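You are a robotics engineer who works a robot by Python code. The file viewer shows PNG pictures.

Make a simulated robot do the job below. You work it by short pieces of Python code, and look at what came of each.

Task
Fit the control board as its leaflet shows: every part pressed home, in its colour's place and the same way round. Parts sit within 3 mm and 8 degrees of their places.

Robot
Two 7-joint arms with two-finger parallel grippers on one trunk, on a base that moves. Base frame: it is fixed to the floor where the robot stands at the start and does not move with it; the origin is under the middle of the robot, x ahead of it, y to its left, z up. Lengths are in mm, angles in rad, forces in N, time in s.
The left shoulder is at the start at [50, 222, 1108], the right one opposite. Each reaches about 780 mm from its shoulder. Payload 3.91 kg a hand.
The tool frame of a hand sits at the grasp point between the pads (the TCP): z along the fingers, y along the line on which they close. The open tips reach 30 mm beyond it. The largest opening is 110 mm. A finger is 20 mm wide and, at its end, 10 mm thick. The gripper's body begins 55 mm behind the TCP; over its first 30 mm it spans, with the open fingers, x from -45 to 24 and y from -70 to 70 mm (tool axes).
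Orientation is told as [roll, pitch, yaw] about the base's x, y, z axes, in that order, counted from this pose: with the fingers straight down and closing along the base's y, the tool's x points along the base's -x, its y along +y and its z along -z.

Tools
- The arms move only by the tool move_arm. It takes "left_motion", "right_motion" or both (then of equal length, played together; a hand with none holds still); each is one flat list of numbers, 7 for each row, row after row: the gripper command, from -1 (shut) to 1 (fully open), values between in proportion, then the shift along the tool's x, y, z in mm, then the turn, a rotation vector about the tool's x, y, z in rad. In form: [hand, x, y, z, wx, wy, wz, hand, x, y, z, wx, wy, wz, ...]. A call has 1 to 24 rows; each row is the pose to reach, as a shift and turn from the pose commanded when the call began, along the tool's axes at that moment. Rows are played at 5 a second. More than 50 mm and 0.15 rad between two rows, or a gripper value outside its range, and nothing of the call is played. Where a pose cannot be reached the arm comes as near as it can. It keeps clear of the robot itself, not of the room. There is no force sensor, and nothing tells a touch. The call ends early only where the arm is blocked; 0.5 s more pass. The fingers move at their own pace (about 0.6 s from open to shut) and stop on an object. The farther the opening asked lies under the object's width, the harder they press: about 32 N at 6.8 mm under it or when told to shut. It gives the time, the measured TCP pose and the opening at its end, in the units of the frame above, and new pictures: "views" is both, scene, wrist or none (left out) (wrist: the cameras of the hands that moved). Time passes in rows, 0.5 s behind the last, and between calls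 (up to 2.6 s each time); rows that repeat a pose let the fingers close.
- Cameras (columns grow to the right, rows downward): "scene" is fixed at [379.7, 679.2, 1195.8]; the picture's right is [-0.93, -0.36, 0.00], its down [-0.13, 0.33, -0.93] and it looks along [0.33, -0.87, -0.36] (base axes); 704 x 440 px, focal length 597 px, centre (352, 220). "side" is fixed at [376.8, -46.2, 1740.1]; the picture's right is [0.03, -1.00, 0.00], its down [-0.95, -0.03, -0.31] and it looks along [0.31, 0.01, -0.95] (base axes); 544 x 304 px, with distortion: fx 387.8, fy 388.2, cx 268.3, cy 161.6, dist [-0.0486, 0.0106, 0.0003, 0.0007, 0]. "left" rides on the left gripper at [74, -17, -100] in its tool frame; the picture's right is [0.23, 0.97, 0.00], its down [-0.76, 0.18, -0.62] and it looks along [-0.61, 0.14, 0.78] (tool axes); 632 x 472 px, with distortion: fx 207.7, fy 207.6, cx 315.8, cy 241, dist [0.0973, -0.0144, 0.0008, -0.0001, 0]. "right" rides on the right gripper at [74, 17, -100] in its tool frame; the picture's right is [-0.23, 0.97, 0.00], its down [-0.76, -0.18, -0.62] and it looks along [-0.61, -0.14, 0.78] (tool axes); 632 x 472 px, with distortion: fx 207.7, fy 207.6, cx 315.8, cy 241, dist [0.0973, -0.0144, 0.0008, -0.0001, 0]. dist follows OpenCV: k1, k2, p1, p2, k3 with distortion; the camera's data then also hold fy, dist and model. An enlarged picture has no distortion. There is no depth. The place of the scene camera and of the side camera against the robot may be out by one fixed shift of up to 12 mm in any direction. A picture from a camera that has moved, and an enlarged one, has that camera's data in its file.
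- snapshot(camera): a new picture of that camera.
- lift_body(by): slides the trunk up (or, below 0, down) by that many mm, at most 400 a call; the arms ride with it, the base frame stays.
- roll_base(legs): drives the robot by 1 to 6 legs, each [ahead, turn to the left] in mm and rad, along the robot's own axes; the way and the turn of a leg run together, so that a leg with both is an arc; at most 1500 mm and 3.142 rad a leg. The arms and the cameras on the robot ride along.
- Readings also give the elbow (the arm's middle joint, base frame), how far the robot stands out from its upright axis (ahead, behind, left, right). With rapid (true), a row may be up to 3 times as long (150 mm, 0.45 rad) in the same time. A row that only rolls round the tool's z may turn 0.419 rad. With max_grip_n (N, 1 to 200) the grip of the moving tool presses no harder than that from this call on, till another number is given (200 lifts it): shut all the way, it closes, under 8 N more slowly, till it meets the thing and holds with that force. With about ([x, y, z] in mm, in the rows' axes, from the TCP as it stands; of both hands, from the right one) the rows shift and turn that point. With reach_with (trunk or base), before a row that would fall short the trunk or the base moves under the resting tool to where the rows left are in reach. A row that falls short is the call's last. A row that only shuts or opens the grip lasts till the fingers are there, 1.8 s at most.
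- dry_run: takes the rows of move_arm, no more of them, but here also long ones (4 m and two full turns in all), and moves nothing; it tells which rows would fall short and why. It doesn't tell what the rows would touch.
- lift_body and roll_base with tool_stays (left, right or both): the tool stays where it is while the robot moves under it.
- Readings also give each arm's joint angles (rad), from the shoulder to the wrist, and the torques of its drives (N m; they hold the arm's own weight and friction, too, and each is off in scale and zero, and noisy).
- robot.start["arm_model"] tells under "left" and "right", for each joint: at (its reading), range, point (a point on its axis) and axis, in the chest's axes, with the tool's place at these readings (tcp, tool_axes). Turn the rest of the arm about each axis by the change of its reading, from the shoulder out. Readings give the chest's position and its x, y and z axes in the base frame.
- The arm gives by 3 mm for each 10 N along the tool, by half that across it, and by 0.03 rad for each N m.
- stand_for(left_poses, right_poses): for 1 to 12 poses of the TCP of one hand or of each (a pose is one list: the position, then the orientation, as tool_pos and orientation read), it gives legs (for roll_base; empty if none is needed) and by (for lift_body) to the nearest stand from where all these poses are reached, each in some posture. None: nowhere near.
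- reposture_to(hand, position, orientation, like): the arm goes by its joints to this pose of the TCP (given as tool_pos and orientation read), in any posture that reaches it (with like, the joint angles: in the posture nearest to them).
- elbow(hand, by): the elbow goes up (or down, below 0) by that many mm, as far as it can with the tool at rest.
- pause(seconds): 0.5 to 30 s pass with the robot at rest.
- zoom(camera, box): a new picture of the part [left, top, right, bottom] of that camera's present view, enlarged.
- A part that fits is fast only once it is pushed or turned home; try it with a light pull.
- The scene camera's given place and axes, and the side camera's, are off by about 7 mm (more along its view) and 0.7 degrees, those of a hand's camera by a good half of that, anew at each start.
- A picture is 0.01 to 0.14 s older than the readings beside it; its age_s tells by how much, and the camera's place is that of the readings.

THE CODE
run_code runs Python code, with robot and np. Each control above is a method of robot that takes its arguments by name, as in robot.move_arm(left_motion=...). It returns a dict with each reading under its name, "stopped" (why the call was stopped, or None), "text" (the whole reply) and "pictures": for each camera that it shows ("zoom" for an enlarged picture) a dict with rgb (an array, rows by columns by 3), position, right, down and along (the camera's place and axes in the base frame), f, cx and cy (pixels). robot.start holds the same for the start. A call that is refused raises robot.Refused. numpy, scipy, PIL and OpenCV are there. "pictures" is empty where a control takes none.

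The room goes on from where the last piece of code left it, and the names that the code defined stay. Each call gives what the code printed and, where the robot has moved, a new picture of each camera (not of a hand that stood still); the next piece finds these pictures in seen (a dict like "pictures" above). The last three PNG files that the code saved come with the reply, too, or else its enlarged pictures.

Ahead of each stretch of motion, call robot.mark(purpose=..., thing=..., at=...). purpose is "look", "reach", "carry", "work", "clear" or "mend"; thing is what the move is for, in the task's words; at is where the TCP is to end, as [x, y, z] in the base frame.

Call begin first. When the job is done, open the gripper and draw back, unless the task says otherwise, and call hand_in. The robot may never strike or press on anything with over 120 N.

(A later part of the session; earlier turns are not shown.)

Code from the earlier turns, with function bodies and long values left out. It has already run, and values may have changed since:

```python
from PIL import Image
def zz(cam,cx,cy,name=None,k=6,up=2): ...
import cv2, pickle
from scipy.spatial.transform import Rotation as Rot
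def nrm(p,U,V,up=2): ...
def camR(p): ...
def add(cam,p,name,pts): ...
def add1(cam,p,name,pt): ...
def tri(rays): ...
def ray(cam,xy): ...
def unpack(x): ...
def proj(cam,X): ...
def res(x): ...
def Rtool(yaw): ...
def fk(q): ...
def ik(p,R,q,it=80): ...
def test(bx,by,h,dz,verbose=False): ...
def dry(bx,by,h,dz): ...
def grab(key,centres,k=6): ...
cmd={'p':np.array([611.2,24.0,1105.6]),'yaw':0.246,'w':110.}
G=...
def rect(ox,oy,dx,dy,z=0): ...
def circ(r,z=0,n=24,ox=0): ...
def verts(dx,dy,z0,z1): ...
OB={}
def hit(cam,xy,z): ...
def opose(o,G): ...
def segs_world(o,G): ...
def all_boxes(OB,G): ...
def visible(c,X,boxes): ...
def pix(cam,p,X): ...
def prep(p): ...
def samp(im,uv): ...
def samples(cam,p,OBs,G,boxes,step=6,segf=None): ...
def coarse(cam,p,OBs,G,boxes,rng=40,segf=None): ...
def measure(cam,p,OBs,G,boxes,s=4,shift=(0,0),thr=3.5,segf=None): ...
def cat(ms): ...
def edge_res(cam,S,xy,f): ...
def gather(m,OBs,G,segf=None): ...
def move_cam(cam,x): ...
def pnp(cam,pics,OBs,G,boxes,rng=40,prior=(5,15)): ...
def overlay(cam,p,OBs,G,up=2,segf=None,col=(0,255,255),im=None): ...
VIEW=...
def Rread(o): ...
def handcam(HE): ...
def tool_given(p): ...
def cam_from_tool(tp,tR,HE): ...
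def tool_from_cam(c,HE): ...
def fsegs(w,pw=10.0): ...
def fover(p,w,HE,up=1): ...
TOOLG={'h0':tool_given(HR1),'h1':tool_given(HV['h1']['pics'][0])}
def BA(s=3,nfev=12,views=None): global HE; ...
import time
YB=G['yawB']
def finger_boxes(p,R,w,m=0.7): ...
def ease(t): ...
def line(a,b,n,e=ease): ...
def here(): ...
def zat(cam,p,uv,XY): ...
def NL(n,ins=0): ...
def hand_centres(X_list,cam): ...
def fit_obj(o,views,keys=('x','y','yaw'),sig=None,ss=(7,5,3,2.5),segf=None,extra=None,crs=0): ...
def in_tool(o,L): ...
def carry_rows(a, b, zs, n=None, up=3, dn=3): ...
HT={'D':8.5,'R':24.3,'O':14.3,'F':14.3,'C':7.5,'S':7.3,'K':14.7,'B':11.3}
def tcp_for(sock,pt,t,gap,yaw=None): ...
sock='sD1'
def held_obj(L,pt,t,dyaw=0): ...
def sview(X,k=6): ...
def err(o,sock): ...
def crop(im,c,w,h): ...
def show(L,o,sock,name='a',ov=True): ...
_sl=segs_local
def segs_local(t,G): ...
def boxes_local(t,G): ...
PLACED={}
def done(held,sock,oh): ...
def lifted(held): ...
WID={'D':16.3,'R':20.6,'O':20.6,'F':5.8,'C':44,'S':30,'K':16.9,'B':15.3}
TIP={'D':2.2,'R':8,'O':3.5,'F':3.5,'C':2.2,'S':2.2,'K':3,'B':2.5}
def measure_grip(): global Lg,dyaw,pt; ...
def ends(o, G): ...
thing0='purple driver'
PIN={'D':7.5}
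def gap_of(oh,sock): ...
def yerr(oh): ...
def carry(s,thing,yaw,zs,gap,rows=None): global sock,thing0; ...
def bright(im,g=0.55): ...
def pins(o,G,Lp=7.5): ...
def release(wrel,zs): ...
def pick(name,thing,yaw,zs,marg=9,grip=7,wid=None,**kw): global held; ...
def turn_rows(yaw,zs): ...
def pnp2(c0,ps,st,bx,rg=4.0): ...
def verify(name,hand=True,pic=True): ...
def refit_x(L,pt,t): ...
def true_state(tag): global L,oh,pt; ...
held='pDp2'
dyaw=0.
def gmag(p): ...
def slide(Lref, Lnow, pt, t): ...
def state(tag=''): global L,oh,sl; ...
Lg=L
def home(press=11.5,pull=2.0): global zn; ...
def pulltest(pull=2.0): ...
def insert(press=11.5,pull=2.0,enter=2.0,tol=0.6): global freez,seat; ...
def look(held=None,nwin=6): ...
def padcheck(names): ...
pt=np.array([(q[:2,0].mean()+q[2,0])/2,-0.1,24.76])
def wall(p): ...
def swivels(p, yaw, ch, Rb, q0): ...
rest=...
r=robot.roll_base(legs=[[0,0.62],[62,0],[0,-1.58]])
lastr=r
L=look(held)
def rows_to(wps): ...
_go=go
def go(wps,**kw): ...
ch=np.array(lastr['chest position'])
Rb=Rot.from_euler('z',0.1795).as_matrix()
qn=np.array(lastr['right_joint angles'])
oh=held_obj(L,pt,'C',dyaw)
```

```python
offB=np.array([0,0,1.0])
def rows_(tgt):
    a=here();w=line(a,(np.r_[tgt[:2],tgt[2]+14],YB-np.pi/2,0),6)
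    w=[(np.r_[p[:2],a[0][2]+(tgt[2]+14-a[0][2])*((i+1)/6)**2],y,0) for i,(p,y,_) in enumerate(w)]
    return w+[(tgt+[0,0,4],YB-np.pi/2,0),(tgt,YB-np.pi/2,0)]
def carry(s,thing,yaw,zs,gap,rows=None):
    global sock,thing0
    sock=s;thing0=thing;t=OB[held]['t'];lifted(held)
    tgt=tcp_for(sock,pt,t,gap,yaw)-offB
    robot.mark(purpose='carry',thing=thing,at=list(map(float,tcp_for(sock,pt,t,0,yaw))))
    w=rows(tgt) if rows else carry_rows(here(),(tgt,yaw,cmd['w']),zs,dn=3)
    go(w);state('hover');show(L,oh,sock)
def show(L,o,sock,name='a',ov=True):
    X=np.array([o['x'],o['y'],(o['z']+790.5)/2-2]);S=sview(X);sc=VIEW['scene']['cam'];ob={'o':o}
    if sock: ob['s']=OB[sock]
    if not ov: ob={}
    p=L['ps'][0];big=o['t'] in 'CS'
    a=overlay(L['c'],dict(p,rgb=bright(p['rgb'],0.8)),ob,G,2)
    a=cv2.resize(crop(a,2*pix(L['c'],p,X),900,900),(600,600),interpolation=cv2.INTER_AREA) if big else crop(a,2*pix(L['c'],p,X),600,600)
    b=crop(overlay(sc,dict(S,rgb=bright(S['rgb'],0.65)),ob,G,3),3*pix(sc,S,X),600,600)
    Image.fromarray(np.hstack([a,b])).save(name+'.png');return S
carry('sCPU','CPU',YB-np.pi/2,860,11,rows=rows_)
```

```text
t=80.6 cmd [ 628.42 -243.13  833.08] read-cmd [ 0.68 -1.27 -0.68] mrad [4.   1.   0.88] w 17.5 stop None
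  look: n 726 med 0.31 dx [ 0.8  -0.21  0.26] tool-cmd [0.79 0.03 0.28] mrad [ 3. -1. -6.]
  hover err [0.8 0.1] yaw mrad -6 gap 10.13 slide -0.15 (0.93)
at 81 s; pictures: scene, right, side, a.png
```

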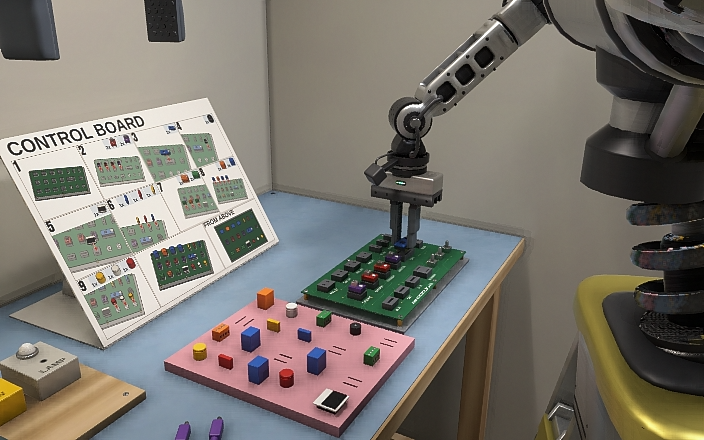

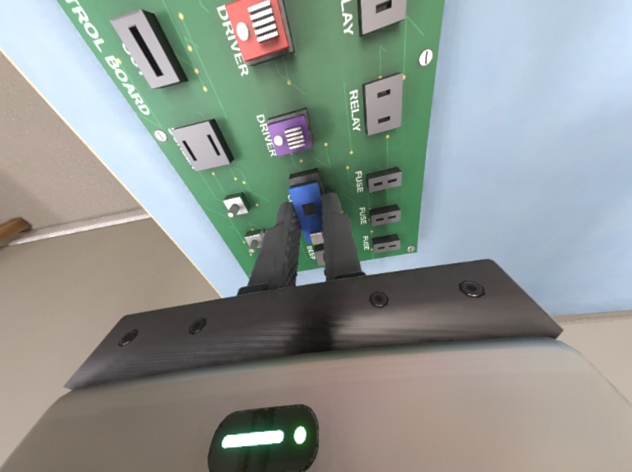

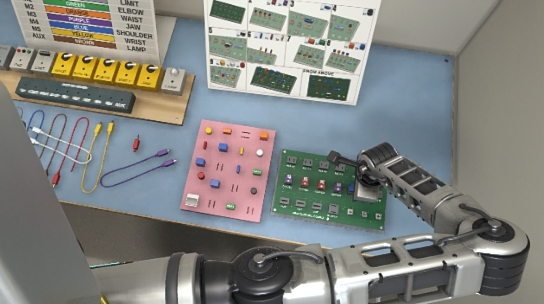

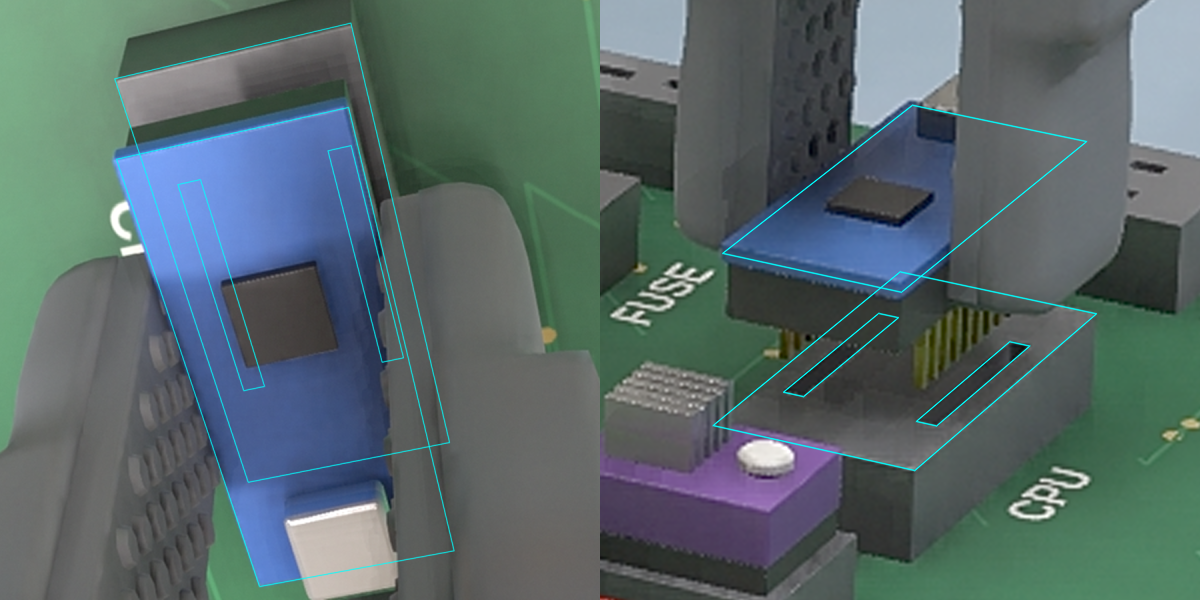

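```python
PIN['C']=7.0
print(insert(press=11.5))
```

```text
t=81.2 cmd [ 627.51 -243.23  830.96] read-cmd [ 0.49  1.13 -0.36] mrad [ 4.    1.   -3.45] w 17.5 stop None
  look: n 780 med 0.35 dx [0.47 0.7  0.52] tool-cmd [0.36 0.67 0.62] mrad [ 2. -1. -4.]
  lined up err [-0.53  0.61] yaw mrad 0 gap 8.34 slide -0.15 (0.93)
t=82.3 cmd [ 627.94 -243.84  824.61] read-cmd [1.26 1.24 1.99] mrad [ 8.    2.   -3.45] w 17.5 stop None
  look: n 827 med 0.33 dx [ 0.86  0.51 -0.46] tool-cmd [0.21 0.09 3.48] mrad [ 2. -4. -4.]
  entered err [-0.16 -0.58] yaw mrad 1 gap 4.86 slide -0.15 (0.93)
t=83.1 cmd [ 627.94 -243.84  811.11] read-cmd [ 0.76 -0.56  9.49] mrad [ 7.   -5.   -4.45] w 17.5 stop None
  look: n 665 med 0.33 dx [ 0.21 -0.96  0.05] tool-cmd [ 0.21  0.14 11.17] mrad [-3. -4. -6.]
  pressed err [-0.16 -0.66] yaw mrad -1 gap -0.89 slide -0.10 (0.92)
  force ~35 N
t=84.0 cmd [ 627.94 -243.84  823.66] read-cmd [ 0.66 -0.76 -2.86] mrad [ 7.    3.   -2.45] w 17.5 stop None
  look: n 698 med 0.37 dx [1.35 0.06 0.44] tool-cmd [ 0.18 -0.07 -1.24] mrad [ 2. -4. -3.]
  pulled err [-0.2  -0.73] yaw mrad 1 gap -0.82 slide -0.15 (0.92)
  force ~-6 N
True
at 84 s; pictures: scene, right, side, a.png
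```

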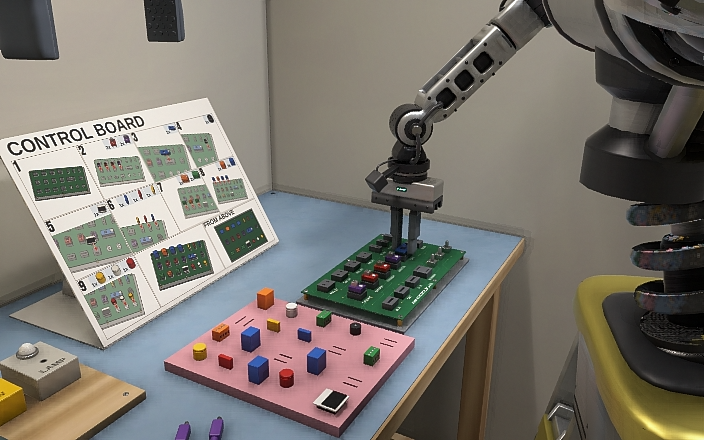

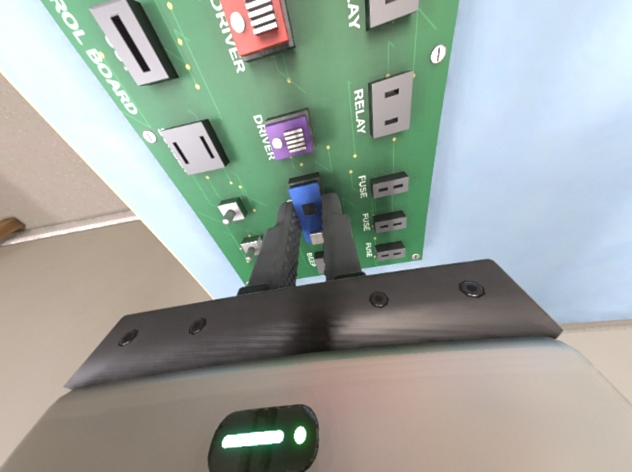

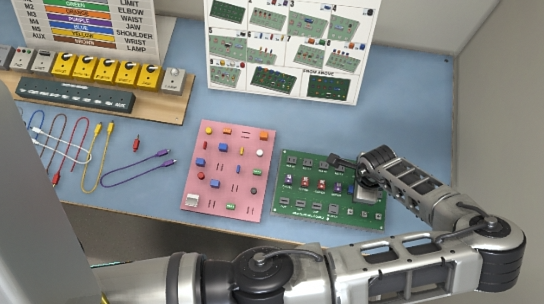

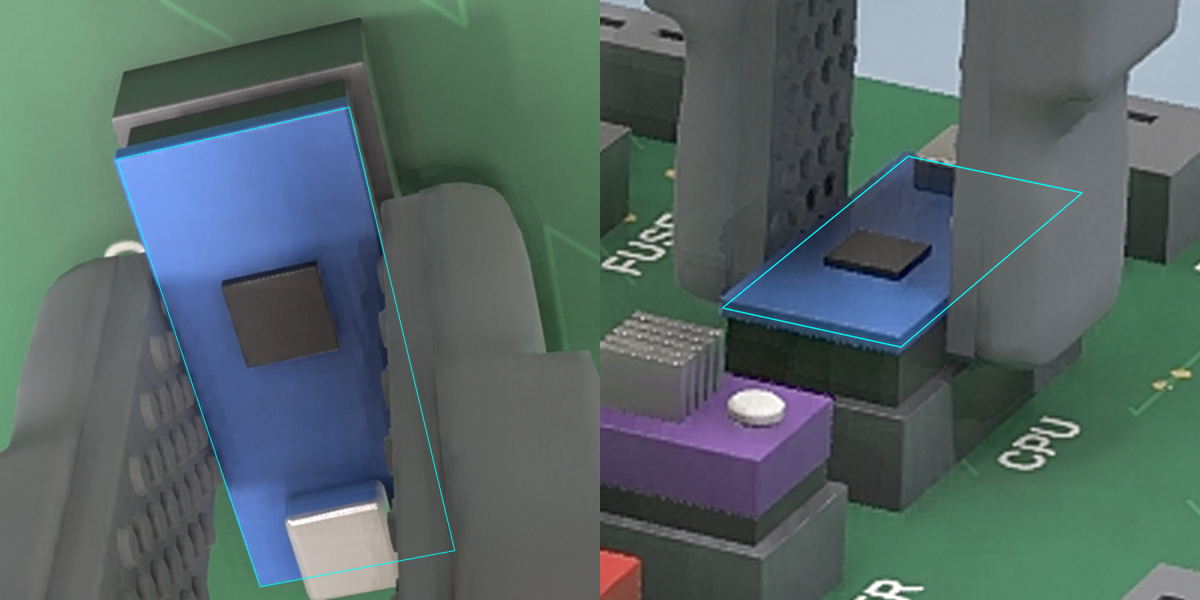

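```python
def keep(key,L,heldname=None):
    fb=finger_boxes(L['tp'],L['tR'],lastr['right_width'] if heldname is None else 20,1.5)+all_boxes({n:o for n,o in PLACED.items() if n!=heldname},G)
    if heldname: fb.append((L['tp']+L['tR']@[0,0,26],L['tR'],np.array([26,12,12.])))
    VIEW[key]=dict(cam=L['c'],pics=L['ps'],fb=fb,has=set(L['st']));TOOLG[key]=tool_given(L['ps'][0])
for v in VIEW: VIEW[v]['has']={n for n in OB if n[0]!='h'}
keep('g_cpu',Lg,'pCPU');keep('b_cpu',L,'pCPU')
release(28,850)
im=verify('pCPU');Image.fromarray(im).save('b.png')
keep('v_cpu',look(None))
_op=opose
def opose(o,G):
    if o['t'][0]=='h': o=dict(o,z=G['zhole'])
    return _op(o,G)
G['zhole']=775.0
def reBA(s=2.5):
    for v in VIEW: VIEW[v]['skip']=set(OB)-VIEW[v]['has']
    g0=dict(G);o0={n:dict(o) for n,o in OB.items()};BA(s,nfev=8)
    print({k:round(float(G[k]-g0[k]),2) for k in G if abs(G[k]-g0[k])>0.06})
    print(np.array([[OB[n]['x']-o0[n]['x'],OB[n]['y']-o0[n]['y']] for n in OB]).T.round(1))
t0=time.time();reBA();print(time.time()-t0)
```

```text
t=85.1 cmd [ 627.94 -243.84  850.  ] read-cmd [ 0.26 -0.86  2.  ] mrad [ 0.   -2.   -4.45] w 28.5 stop None
  look: n 1042 med 0.33 dx [-0.7   1.16 -0.1 ] tool-cmd [-0.8  -0.08  1.46] mrad [-0.  1. -3.]
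VERIFY pCPU sCPU err [-0.04 -0.05] gap 0.23 yaw 0.2 deg [{0: (13, -0.2), 1: (2, 0.1), 2: (13, -0.3), 3: (10, 0.2)}, {0: (12, -1.6), 1: (6, 0.9), 2: (14, -0.3), 3: (11, 0.1)}]
  look: n 1042 med 0.33 dx [-0.7   1.15 -0.1 ] tool-cmd [-0.79 -0.09  1.45] mrad [-0.  1. -3.]
scene 2660 med px 0.18 
side 2095 med px 0.15 
h0 197 med px 0.20 (array([-0.07,  0.07, -0.01]), array([-0.66,  0.35,  0.56]))
h1 2594 med px 0.14 (array([ 0.33, -0.58,  0.24]), array([-1.45, -0.41,  1.24]))
h2 547 med px 0.19 (array([-1.06,  0.71, -0.07]), array([ 0.24, -0.95, -0.3 ]))
g_cpu 687 med px 0.25 (array([ 0.55, -1.26, -0.39]), array([-0.06, -2.93,  0.43]))
b_cpu 705 med px 0.16 (array([ 0.99, -0.06,  0.39]), array([ 0.65,  2.21, -0.32]))
v_cpu 1024 med px 0.14 (array([-0.78,  1.  , -0.25]), array([ 0.17, -0.91, -0.95]))
HE [-2.68  2.62  2.56 -1.05  1.18 -1.31]
{'sRx': -0.09, 'sRy': -0.1, 'sRa': 0.14, 'sRb': 0.16, 'sFo': 0.2, 'sOy': -0.11, 'sOa': 0.07, 'sOb': 0.14, 'sSy': -0.12, 'sSb': 0.1, 'sKx': -0.16, 'sKy': -0.19, 'Br': 0.17, 'zs': 0.12, 'zsK': 0.09, 'zR': 0.09, 'zO': 0.1, 'zF': 0.12, 'zK': 0.1, 'zB': 0.17, 'fo': 0.11}
[[-0.4 -0.2 -0.3 -0.5 -0.3 -0.3 -0.5 -0.1 -0.6  0.1  0.  -0.2 -0.2 -0.1 -0.1  0.1  0.2  0.2 -0.3 -0.3 -0.2 -0.2 -0.1  0.   0.1 -0.1 -0.5 -0.6 -0.4 -0.2 -0.5
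  -0.6 -0.1 -0.1 -0.  -0.3 -0.2  0.2  0.   0. ]
 [ 0.3  0.4  0.2  0.2  0.5  0.5  0.3  0.3  0.3 -0.3 -0.2  0.1  0.   0.  -0.1 -0.1 -0.1 -0.1  0.  -0.  -0.1  0.2  0.1  0.1 -0.  -0.2  0.4  0.6  0.6  0.3  0.4
   0.2 -0.1 -0.2 -0.3  0.3  0.2  0.2  0.   0. ]]
7.937732934951782
at 85 s; pictures: scene, right, side, b.png
```

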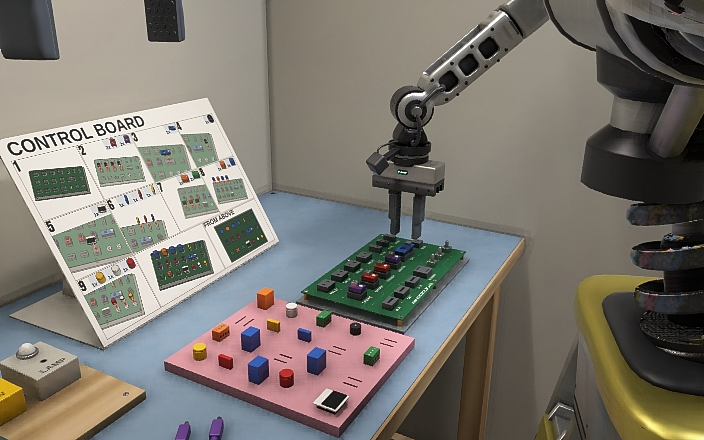

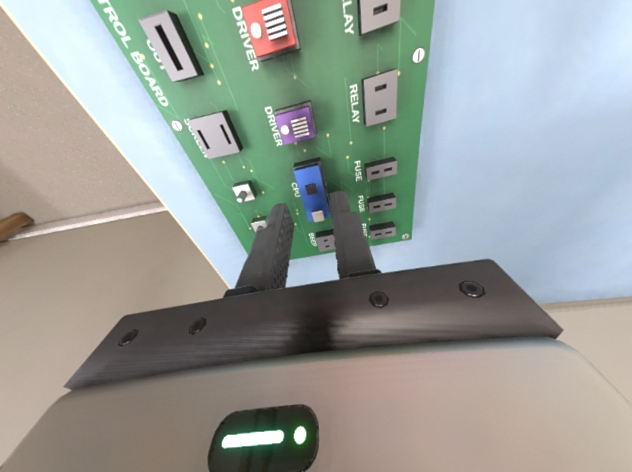

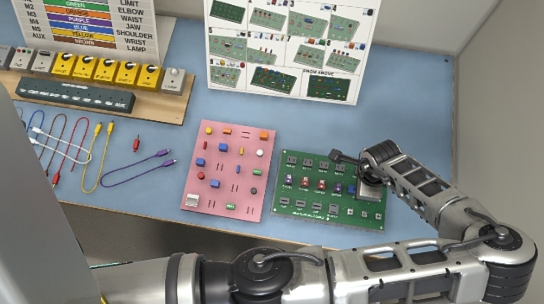

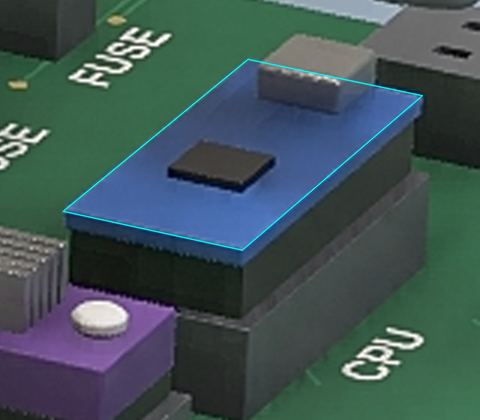

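```python
HT.update({t:round(G['z'+t]-774.55,2) for t in 'ROFSBK'});HT.update(D=9.0,C=8.0);print(HT)
offP=np.array([0.3,0,0.8])
def pick(name,thing,yaw,zs,marg=9,wid=None,**kw):
    global held,L,oh
    o=OB[name];t=o['t'];wd=wid or WID[t];wo=wd+marg
    tgt=np.array([o['x'],o['y'],G['zpad']+TIP[t]+30])-offP
    robot.mark(purpose='reach',thing=thing,at=list(map(float,tgt)))
    w=carry_rows(here(),(tgt,yaw,wo),zs,up=0,dn=4)+[(tgt,yaw,wo),(tgt,yaw,0)]
    go(w,**kw);held=name
    L,oh=measure_grip();print('  refit',refit_x(L,pt,t));show(L,oh,None)
pick('pBZ','buzzer',YB,850,marg=10)
```

```text
{'D': 9.0, 'R': np.float64(24.88), 'O': np.float64(14.98), 'F': np.float64(14.94), 'C': 8.0, 'S': np.float64(7.8), 'K': np.float64(15.29), 'B': np.float64(11.92)}
t=88.8 cmd [621.8   15.95 806.7 ] read-cmd [ 1.1   0.05 -1.3 ] mrad [-2.   -2.    1.08] w 14.6 stop None
  look: n 974 med 0.43 dx [ 0.82 -0.79 -0.14] tool-cmd [ 1.35  0.05 -0.31] mrad [-3. -2.  0.]
  map part in tool [ 1.08 -0.13 19.92]
  refit (np.float64(0.09861648240020982), ([(13, 0.49)], array([ 0.1 , -0.04])))
at 89 s; pictures: scene, right, side, a.png
```

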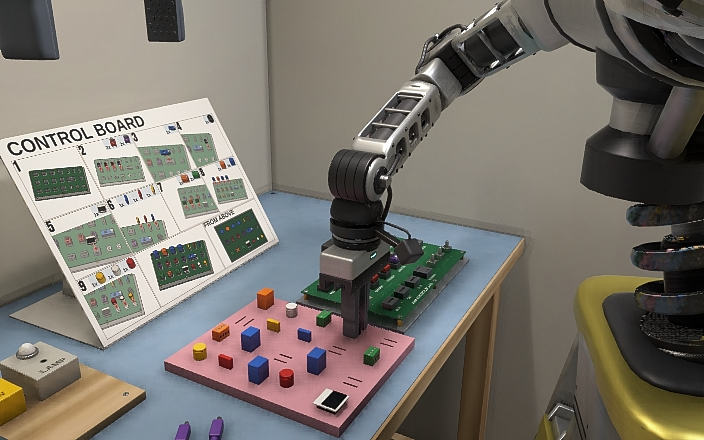

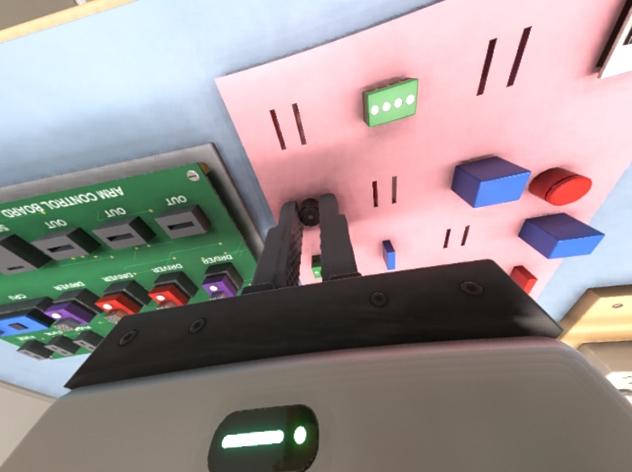

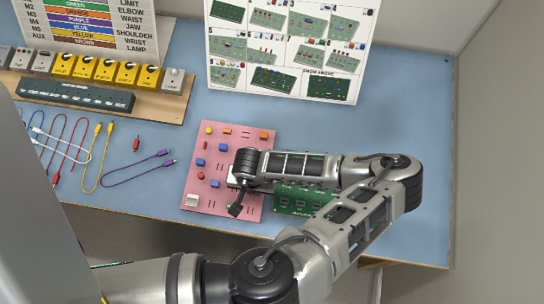

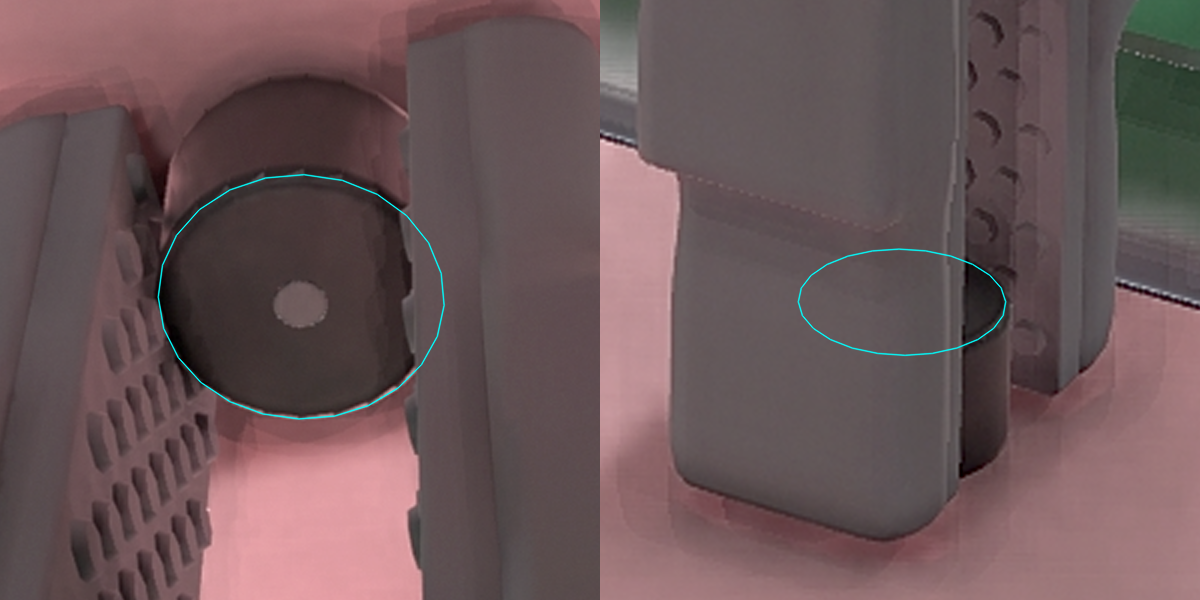

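```python
def pin_segs(o,G):
    t=o['t'];p,R=opose(o,G)
    if t=='K': return np.array([[[0,0,-HT[t]],[0,0,-HT[t]-6]]])@R.T+p
    g=dict(G);g['s'+t+'a']=G['s'+t+'a']-1.2;g['s'+t+'b']=G['s'+t+'b']-1.2
    return (_sl('s'+t,g)[4:]+[0,0,-HT[t]-PIN[t]])@R.T+p
def show(L,o,sock,name='a',ov=True):
    t=o['t'];X=np.array([o['x'],o['y'],o['z']-HT[t]*0.7-(4 if sock else 0)]);S=sview(X);sc=VIEW['scene']['cam'];ob={'o':o}
    if sock: ob['s']=OB[sock]
    if not ov: ob={}
    p=L['ps'][0];big=t in 'CSR';k=4 if (sock and not big) else 3
    a=overlay(L['c'],dict(p,rgb=bright(p['rgb'],0.8)),ob,G,2);b=overlay(sc,dict(S,rgb=bright(S['rgb'],0.6)),ob,G,k)
    if sock and ov: overlay(sc,S,{'o':o},G,k,segf=pin_segs,col=(255,0,0),im=b);overlay(L['c'],p,{'o':o},G,2,segf=pin_segs,col=(255,0,0),im=a)
    a=cv2.resize(crop(a,2*pix(L['c'],p,X),900,900),(600,600),interpolation=cv2.INTER_AREA) if big else crop(a,2*pix(L['c'],p,X),600,600)
    Image.fromarray(np.hstack([a,crop(b,k*pix(sc,S,X),600,600)])).save(name+'.png');return S
PIN.update(B=7.0,S=7.0,F=7.0,O=7.0,R=7.0)
offB=np.array([0.4,0.1,0.6]);keep('g_bz',Lg,'pBZ')
carry('sBZ','buzzer',YB,858,10.5)
```

```text
t=92.5 cmd [ 621.02 -300.56  832.38] read-cmd [ 0.68 -0.14  0.72] mrad [-2.   -2.    0.08] w 14.6 stop None
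  look: n 906 med 0.28 dx [-0.74 -0.26  0.4 ] tool-cmd [-0.3  -0.7   2.08] mrad [-3.  1. -0.]
  hover err [-0.71 -0.86] yaw mrad -0 gap 11.88 slide -0.10 (0.86)
at 92 s; pictures: scene, right, side, a.png
```

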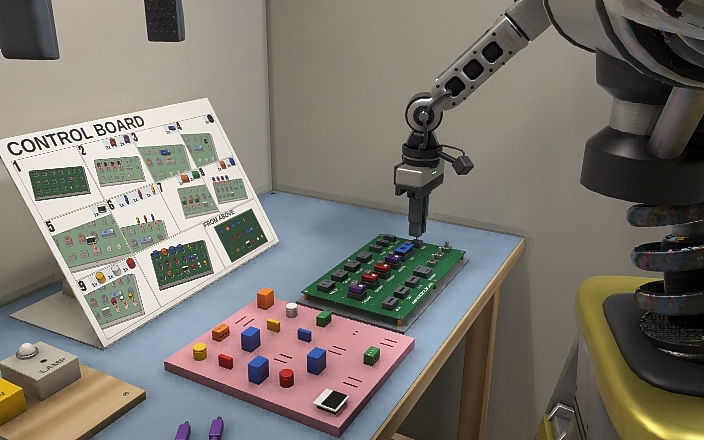

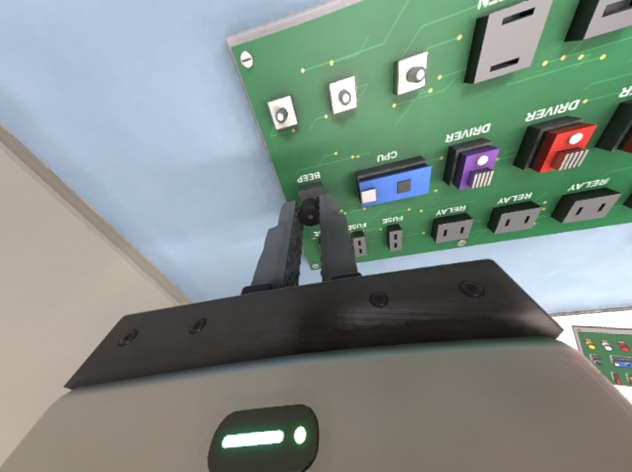

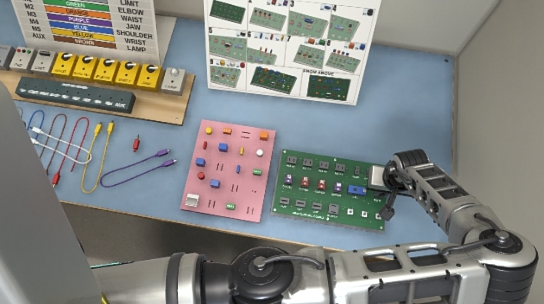

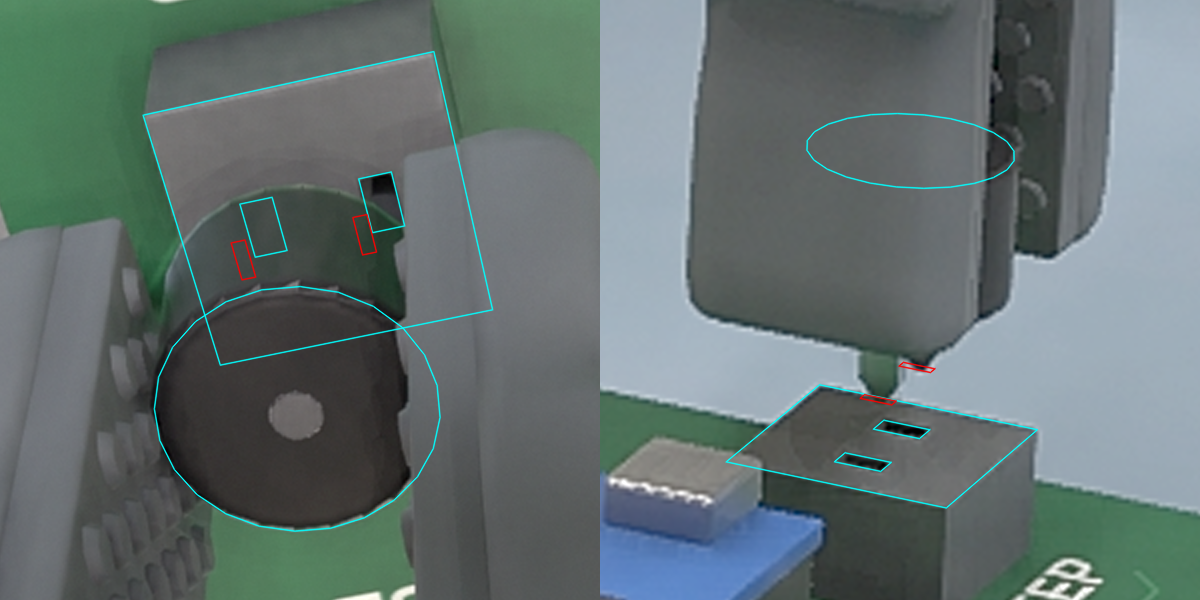

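```python
print(insert(press=11))
```

```text
t=93.3 cmd [ 621.64 -299.69  828.5 ] read-cmd [-2.14  0.59  0.5 ] mrad [-2.   -2.    0.08] w 14.6 stop None
  look: n 942 med 0.26 dx [-0.27  0.18  1.4 ] tool-cmd [-0.42 -0.63  1.18] mrad [-4.  1.  1.]
  lined up err [-0.22  0.05] yaw mrad 1 gap 7.11 slide -0.10 (0.86)
t=94.0 cmd [ 621.75 -299.74  823.39] read-cmd [-0.45 -0.56  2.61] mrad [-2.   -3.    0.08] w 14.6 stop None
  look: n 977 med 0.28 dx [-0.41 -0.17  0.16] tool-cmd [ 0.1  -0.66  3.68] mrad [-5.  1. -1.]
  entered err [ 0.42 -0.04] yaw mrad -1 gap 4.50 slide -0.10 (0.85)
t=94.8 cmd [ 621.75 -299.74  810.39] read-cmd [-1.75 -0.16 10.51] mrad [-4.   -6.   -0.92] w 14.6 stop None
  look: n 836 med 0.32 dx [-0.38 -1.06  1.26] tool-cmd [ 0.05 -0.63 11.74] mrad [-6. -1. -2.]
  pressed err [ 0.41 -0.04] yaw mrad -2 gap -0.44 slide -0.10 (0.86)
  force ~35 N
t=95.6 cmd [ 621.75 -299.74  822.95] read-cmd [-1.65 -0.36 -1.85] mrad [ 1.   -4.   -1.92] w 14.6 stop None
  look: n 839 med 0.29 dx [ 0.74 -0.51 -0.54] tool-cmd [ 0.21 -0.76 -0.68] mrad [-3.  1. -0.]
  pulled err [ 0.51 -0.1 ] yaw mrad -0 gap -0.25 slide -0.05 (0.85)
  force ~-6 N
True
at 96 s; pictures: scene, right, side, a.png
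```

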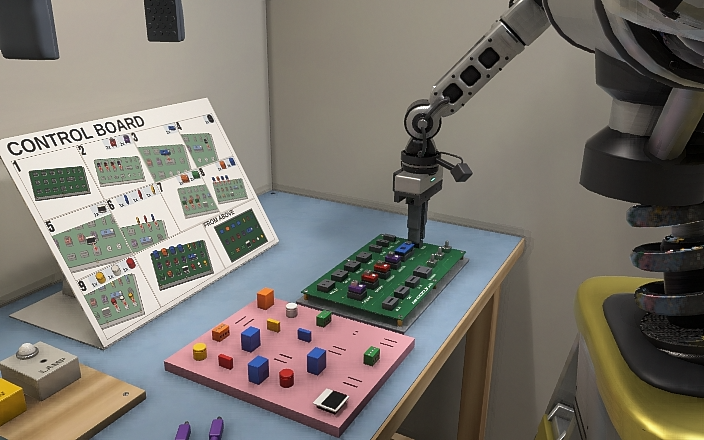

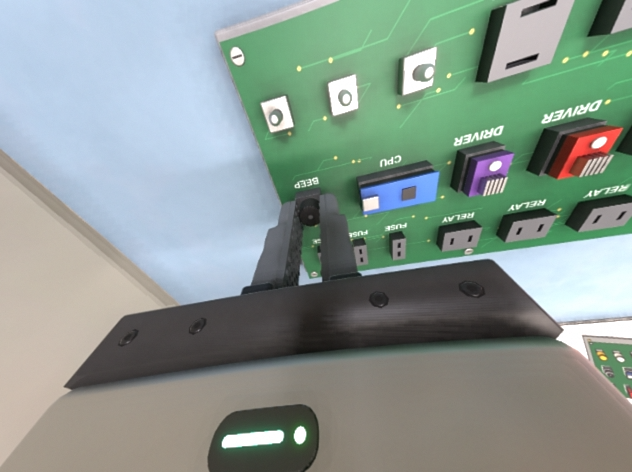

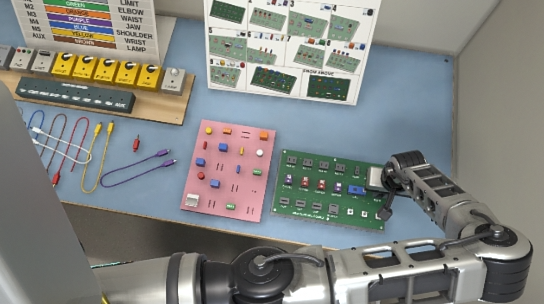

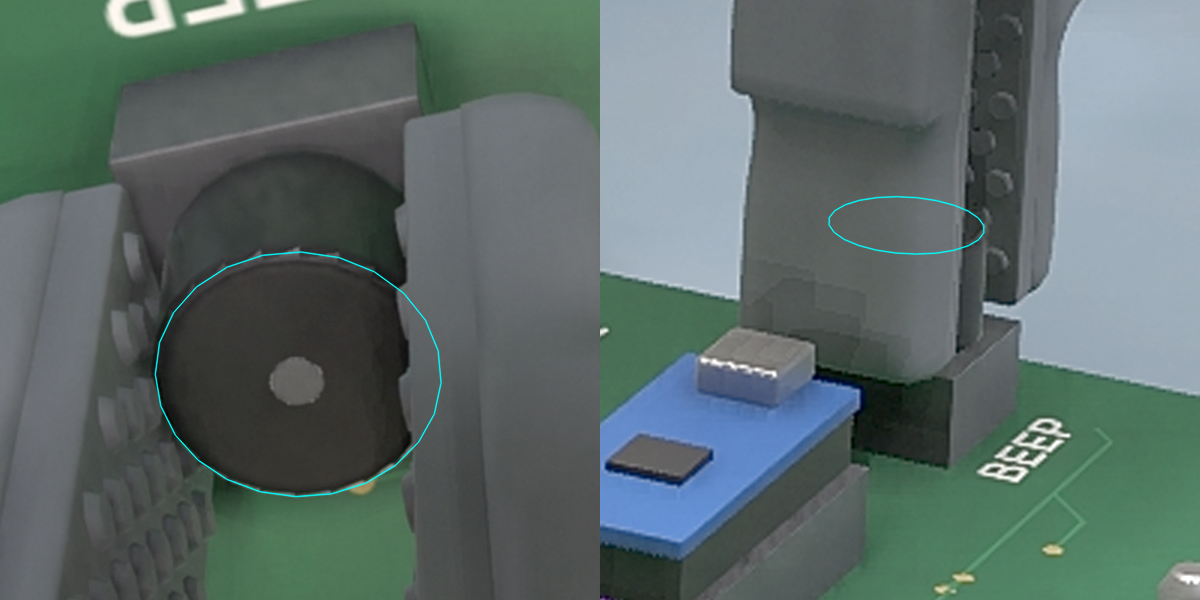

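```python
keep('b_bz',L,'pBZ')
release(24,852)
im=verify('pBZ');Image.fromarray(im).save('b.png')
TIP['S']=2.0
pick('pSC','screen',YB,852,marg=10)
```

```text
t=96.8 cmd [ 621.75 -299.74  852.  ] read-cmd [-0.15 -1.16 -0.5 ] mrad [ 1.   -5.    0.08] w 23.6 stop None
  look: n 1026 med 0.25 dx [ 0.97 -1.16 -0.09] tool-cmd [ 0.   -1.13  0.89] mrad [-3. -1.  1.]
VERIFY pBZ sBZ err [ 0.28 -0.08] gap -0.15 yaw 0.0 deg [(24, 0.23), (24, 0.5)]
t=101.6 cmd [592.91 171.42 806.2 ] read-cmd [-0.21  0.78 -0.2 ] mrad [ 2.   -5.    0.08] w 28.8 stop None
  look: n 611 med 0.45 dx [0.63 0.07 1.12] tool-cmd [0.91 0.4  0.6 ] mrad [-1. -5. -1.]
  map part in tool [ 0.67 -0.48 24.45]
  refit (np.float64(-0.035890831242311516), [{0: (8, -0.1), 1: (14, -0.1)}])
at 102 s; pictures: scene, right, side, b.png, a.png
```

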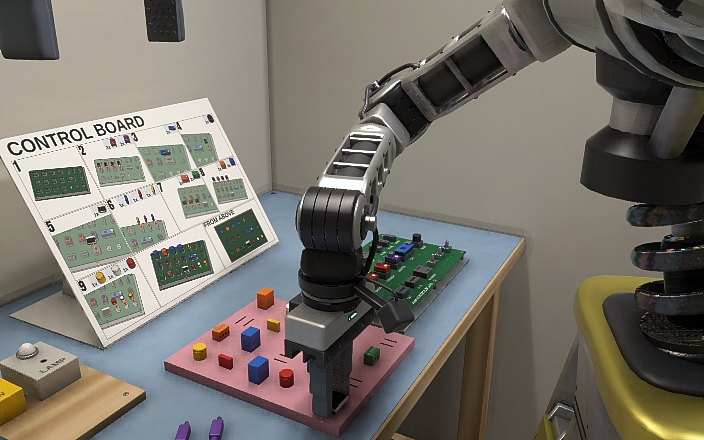

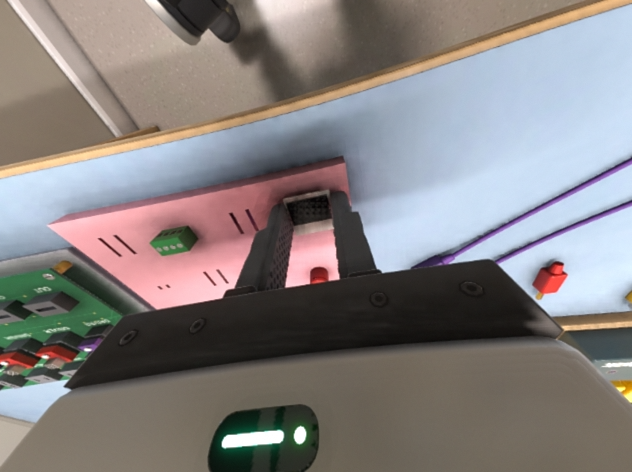

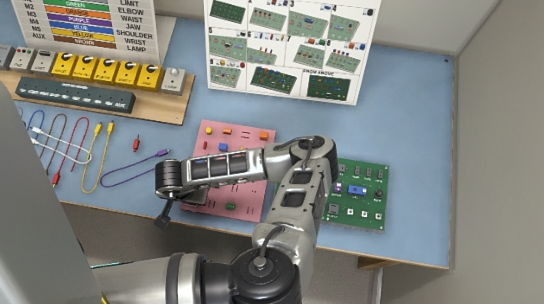

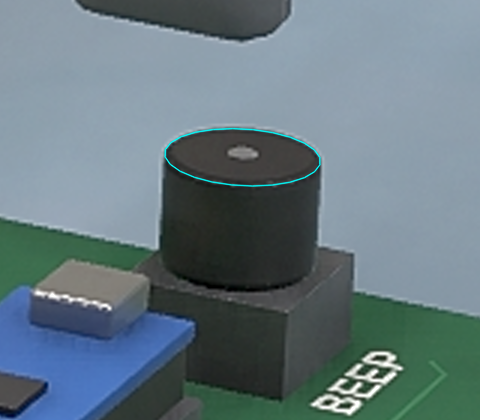

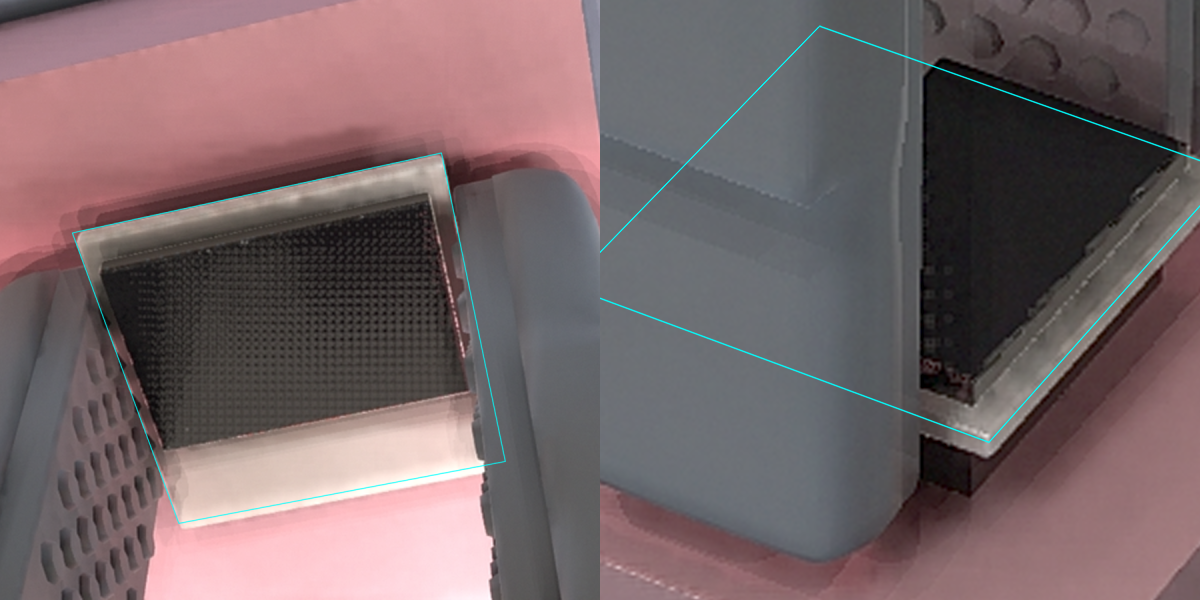

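```python
pt=pt+[-0.35,0,-0.35];HT['S']=8.15
offB=np.array([0.1,-0.2,1.0])
carry('sSC','screen',YB,858,10)
```

```text
t=105.5 cmd [ 580.03 -185.24  831.89] read-cmd [-1.73  1.04 -0.79] mrad [0.   0.   0.08] w 28.8 stop None
  look: n 726 med 0.27 dx [ 0.22 -0.08  0.8 ] tool-cmd [-0.53  0.1   0.5 ] mrad [-3. -0.  1.]
  hover err [-0.63  0.24] yaw mrad 1 gap 9.45 slide -0.05 (0.72)
at 106 s; pictures: scene, right, side, a.png
```

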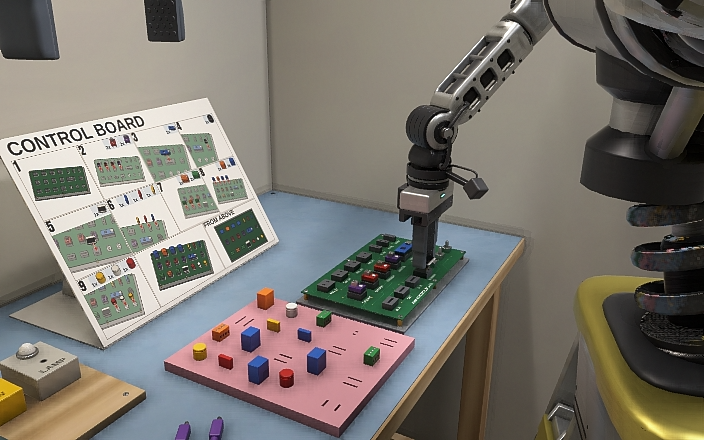

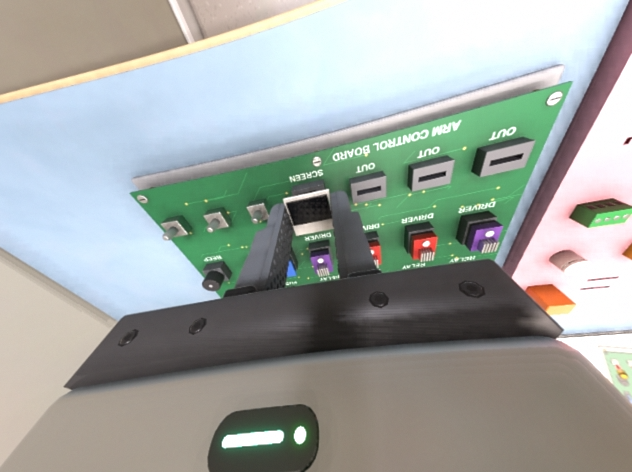

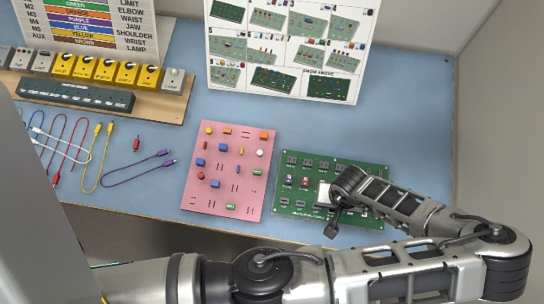

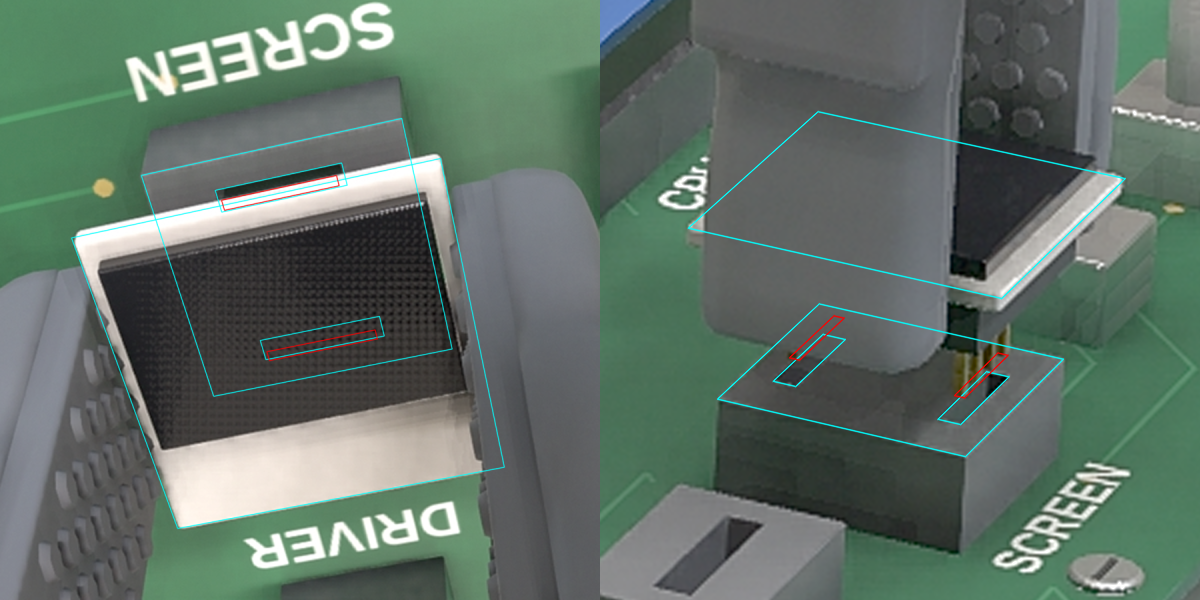

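```python
print(insert(press=11))
```

```text
t=106.6 cmd [ 580.56 -185.48  824.43] read-cmd [-0.96  0.88  2.37] mrad [0.   0.   0.08] w 28.8 stop None
  look: n 959 med 0.27 dx [-0.63  0.07 -0.43] tool-cmd [-0.52  0.29  3.19] mrad [-2. -0.  1.]
  entered err [-0.09  0.22] yaw mrad 1 gap 4.68 slide -0.05 (0.73)
t=107.4 cmd [ 580.56 -185.48  811.43] read-cmd [-1.26  1.58 10.57] mrad [-2.   -4.    0.08] w 28.8 stop None
  look: n 690 med 0.32 dx [-1.02 -1.01 -0.15] tool-cmd [-0.66  0.36 11.  ] mrad [-4. -4.  0.]
  pressed err [-0.14  0.22] yaw mrad 0 gap -0.45 slide 0.00 (0.70)
  force ~35 N
t=108.2 cmd [ 580.56 -185.48  823.94] read-cmd [-1.16  1.38 -1.64] mrad [2.   2.   0.08] w 28.8 stop None
  look: n 686 med 0.31 dx [ 0.04  0.07 -0.21] tool-cmd [-0.54  0.16 -1.26] mrad [ 1. -0.  2.]
  pulled err [-0.11  0.14] yaw mrad 2 gap -0.21 slide 0.00 (0.72)
  force ~-6 N
True
at 108 s; pictures: scene, right, side, a.png
```

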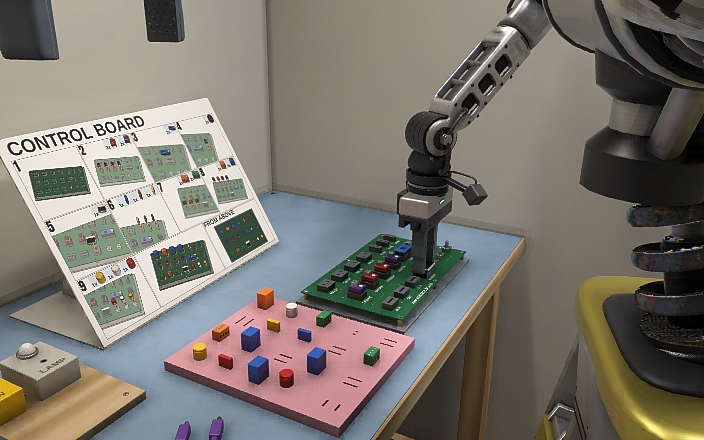

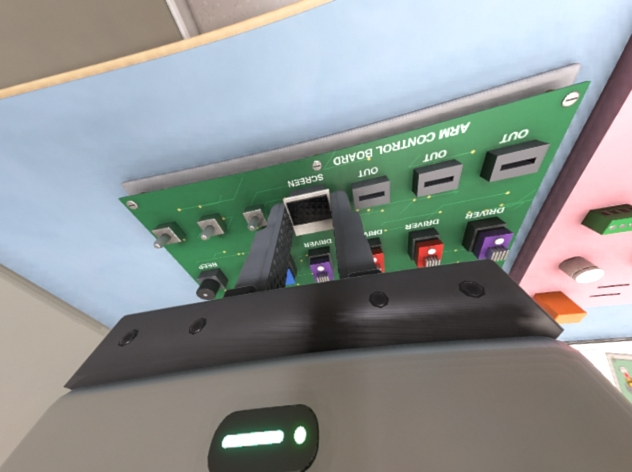

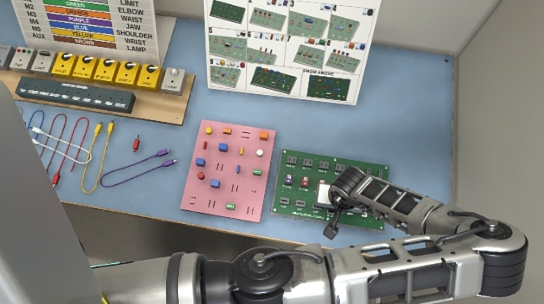

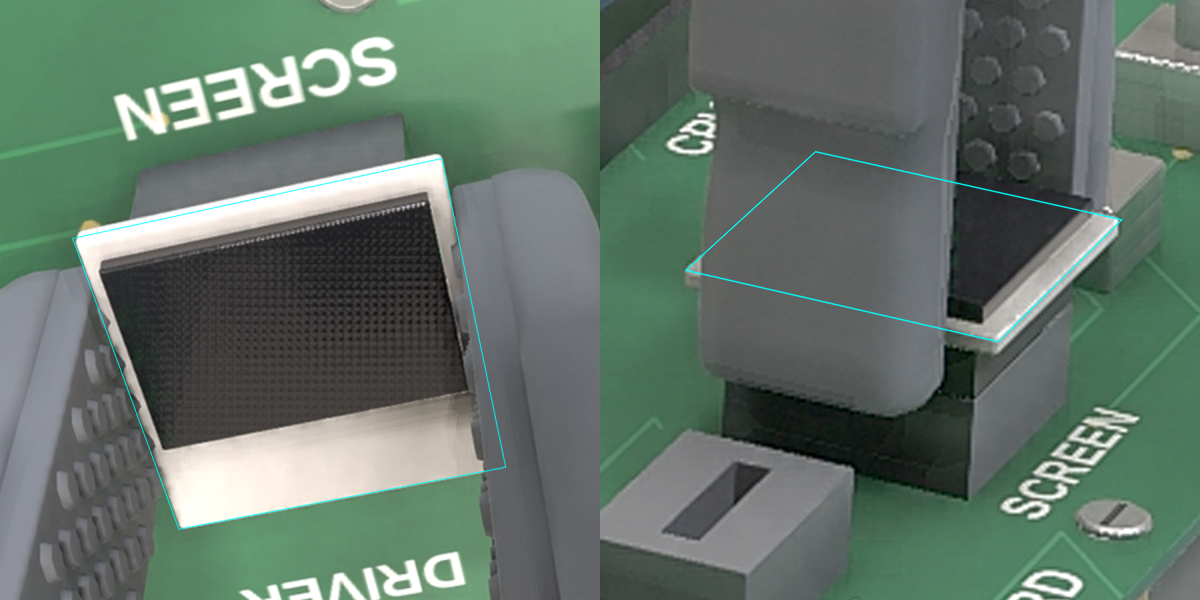

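```python
release(38,852)
im=verify('pSC');Image.fromarray(im).save('b.png')
offP=np.array([0.8,0.1,0.5])
pick('pFy','yellow fuse',YB,852,marg=10)
```

```text
t=109.1 cmd [ 580.56 -185.48  852.  ] read-cmd [-0.06 -1.02 -0.8 ] mrad [2.   0.   0.08] w 37.6 stop None
  look: n 1122 med 0.22 dx [-0.19 -0.11 -0.93] tool-cmd [-0.57 -0.31 -0.09] mrad [ 0.  1. -2.]
VERIFY pSC sSC err [-0.83  0.23] gap 1.02 yaw 0.1 deg [{0: (8, 0.6), 2: (9, -0.4), 3: (12, 0.2)}, {0: (14, -1.1), 1: (13, 2.4), 2: (14, -0.1), 3: (14, 0.1)}]
t=112.7 cmd [727.31  51.52 808.  ] read-cmd [-0.61 -0.22  1.1 ] mrad [ 1.    0.   -1.92] w 4.9 stop None
  look: n 652 med 0.43 dx [-0.06 -0.14 -0.08] tool-cmd [-0.19  0.54  1.2 ] mrad [-2.  1. -2.]
  map part in tool [-1.06 -0.26 19.72]
  refit (np.float64(0.03942357150920173), [{1: (5, 0.1)}])
at 113 s; pictures: scene, right, side, b.png, a.png
```

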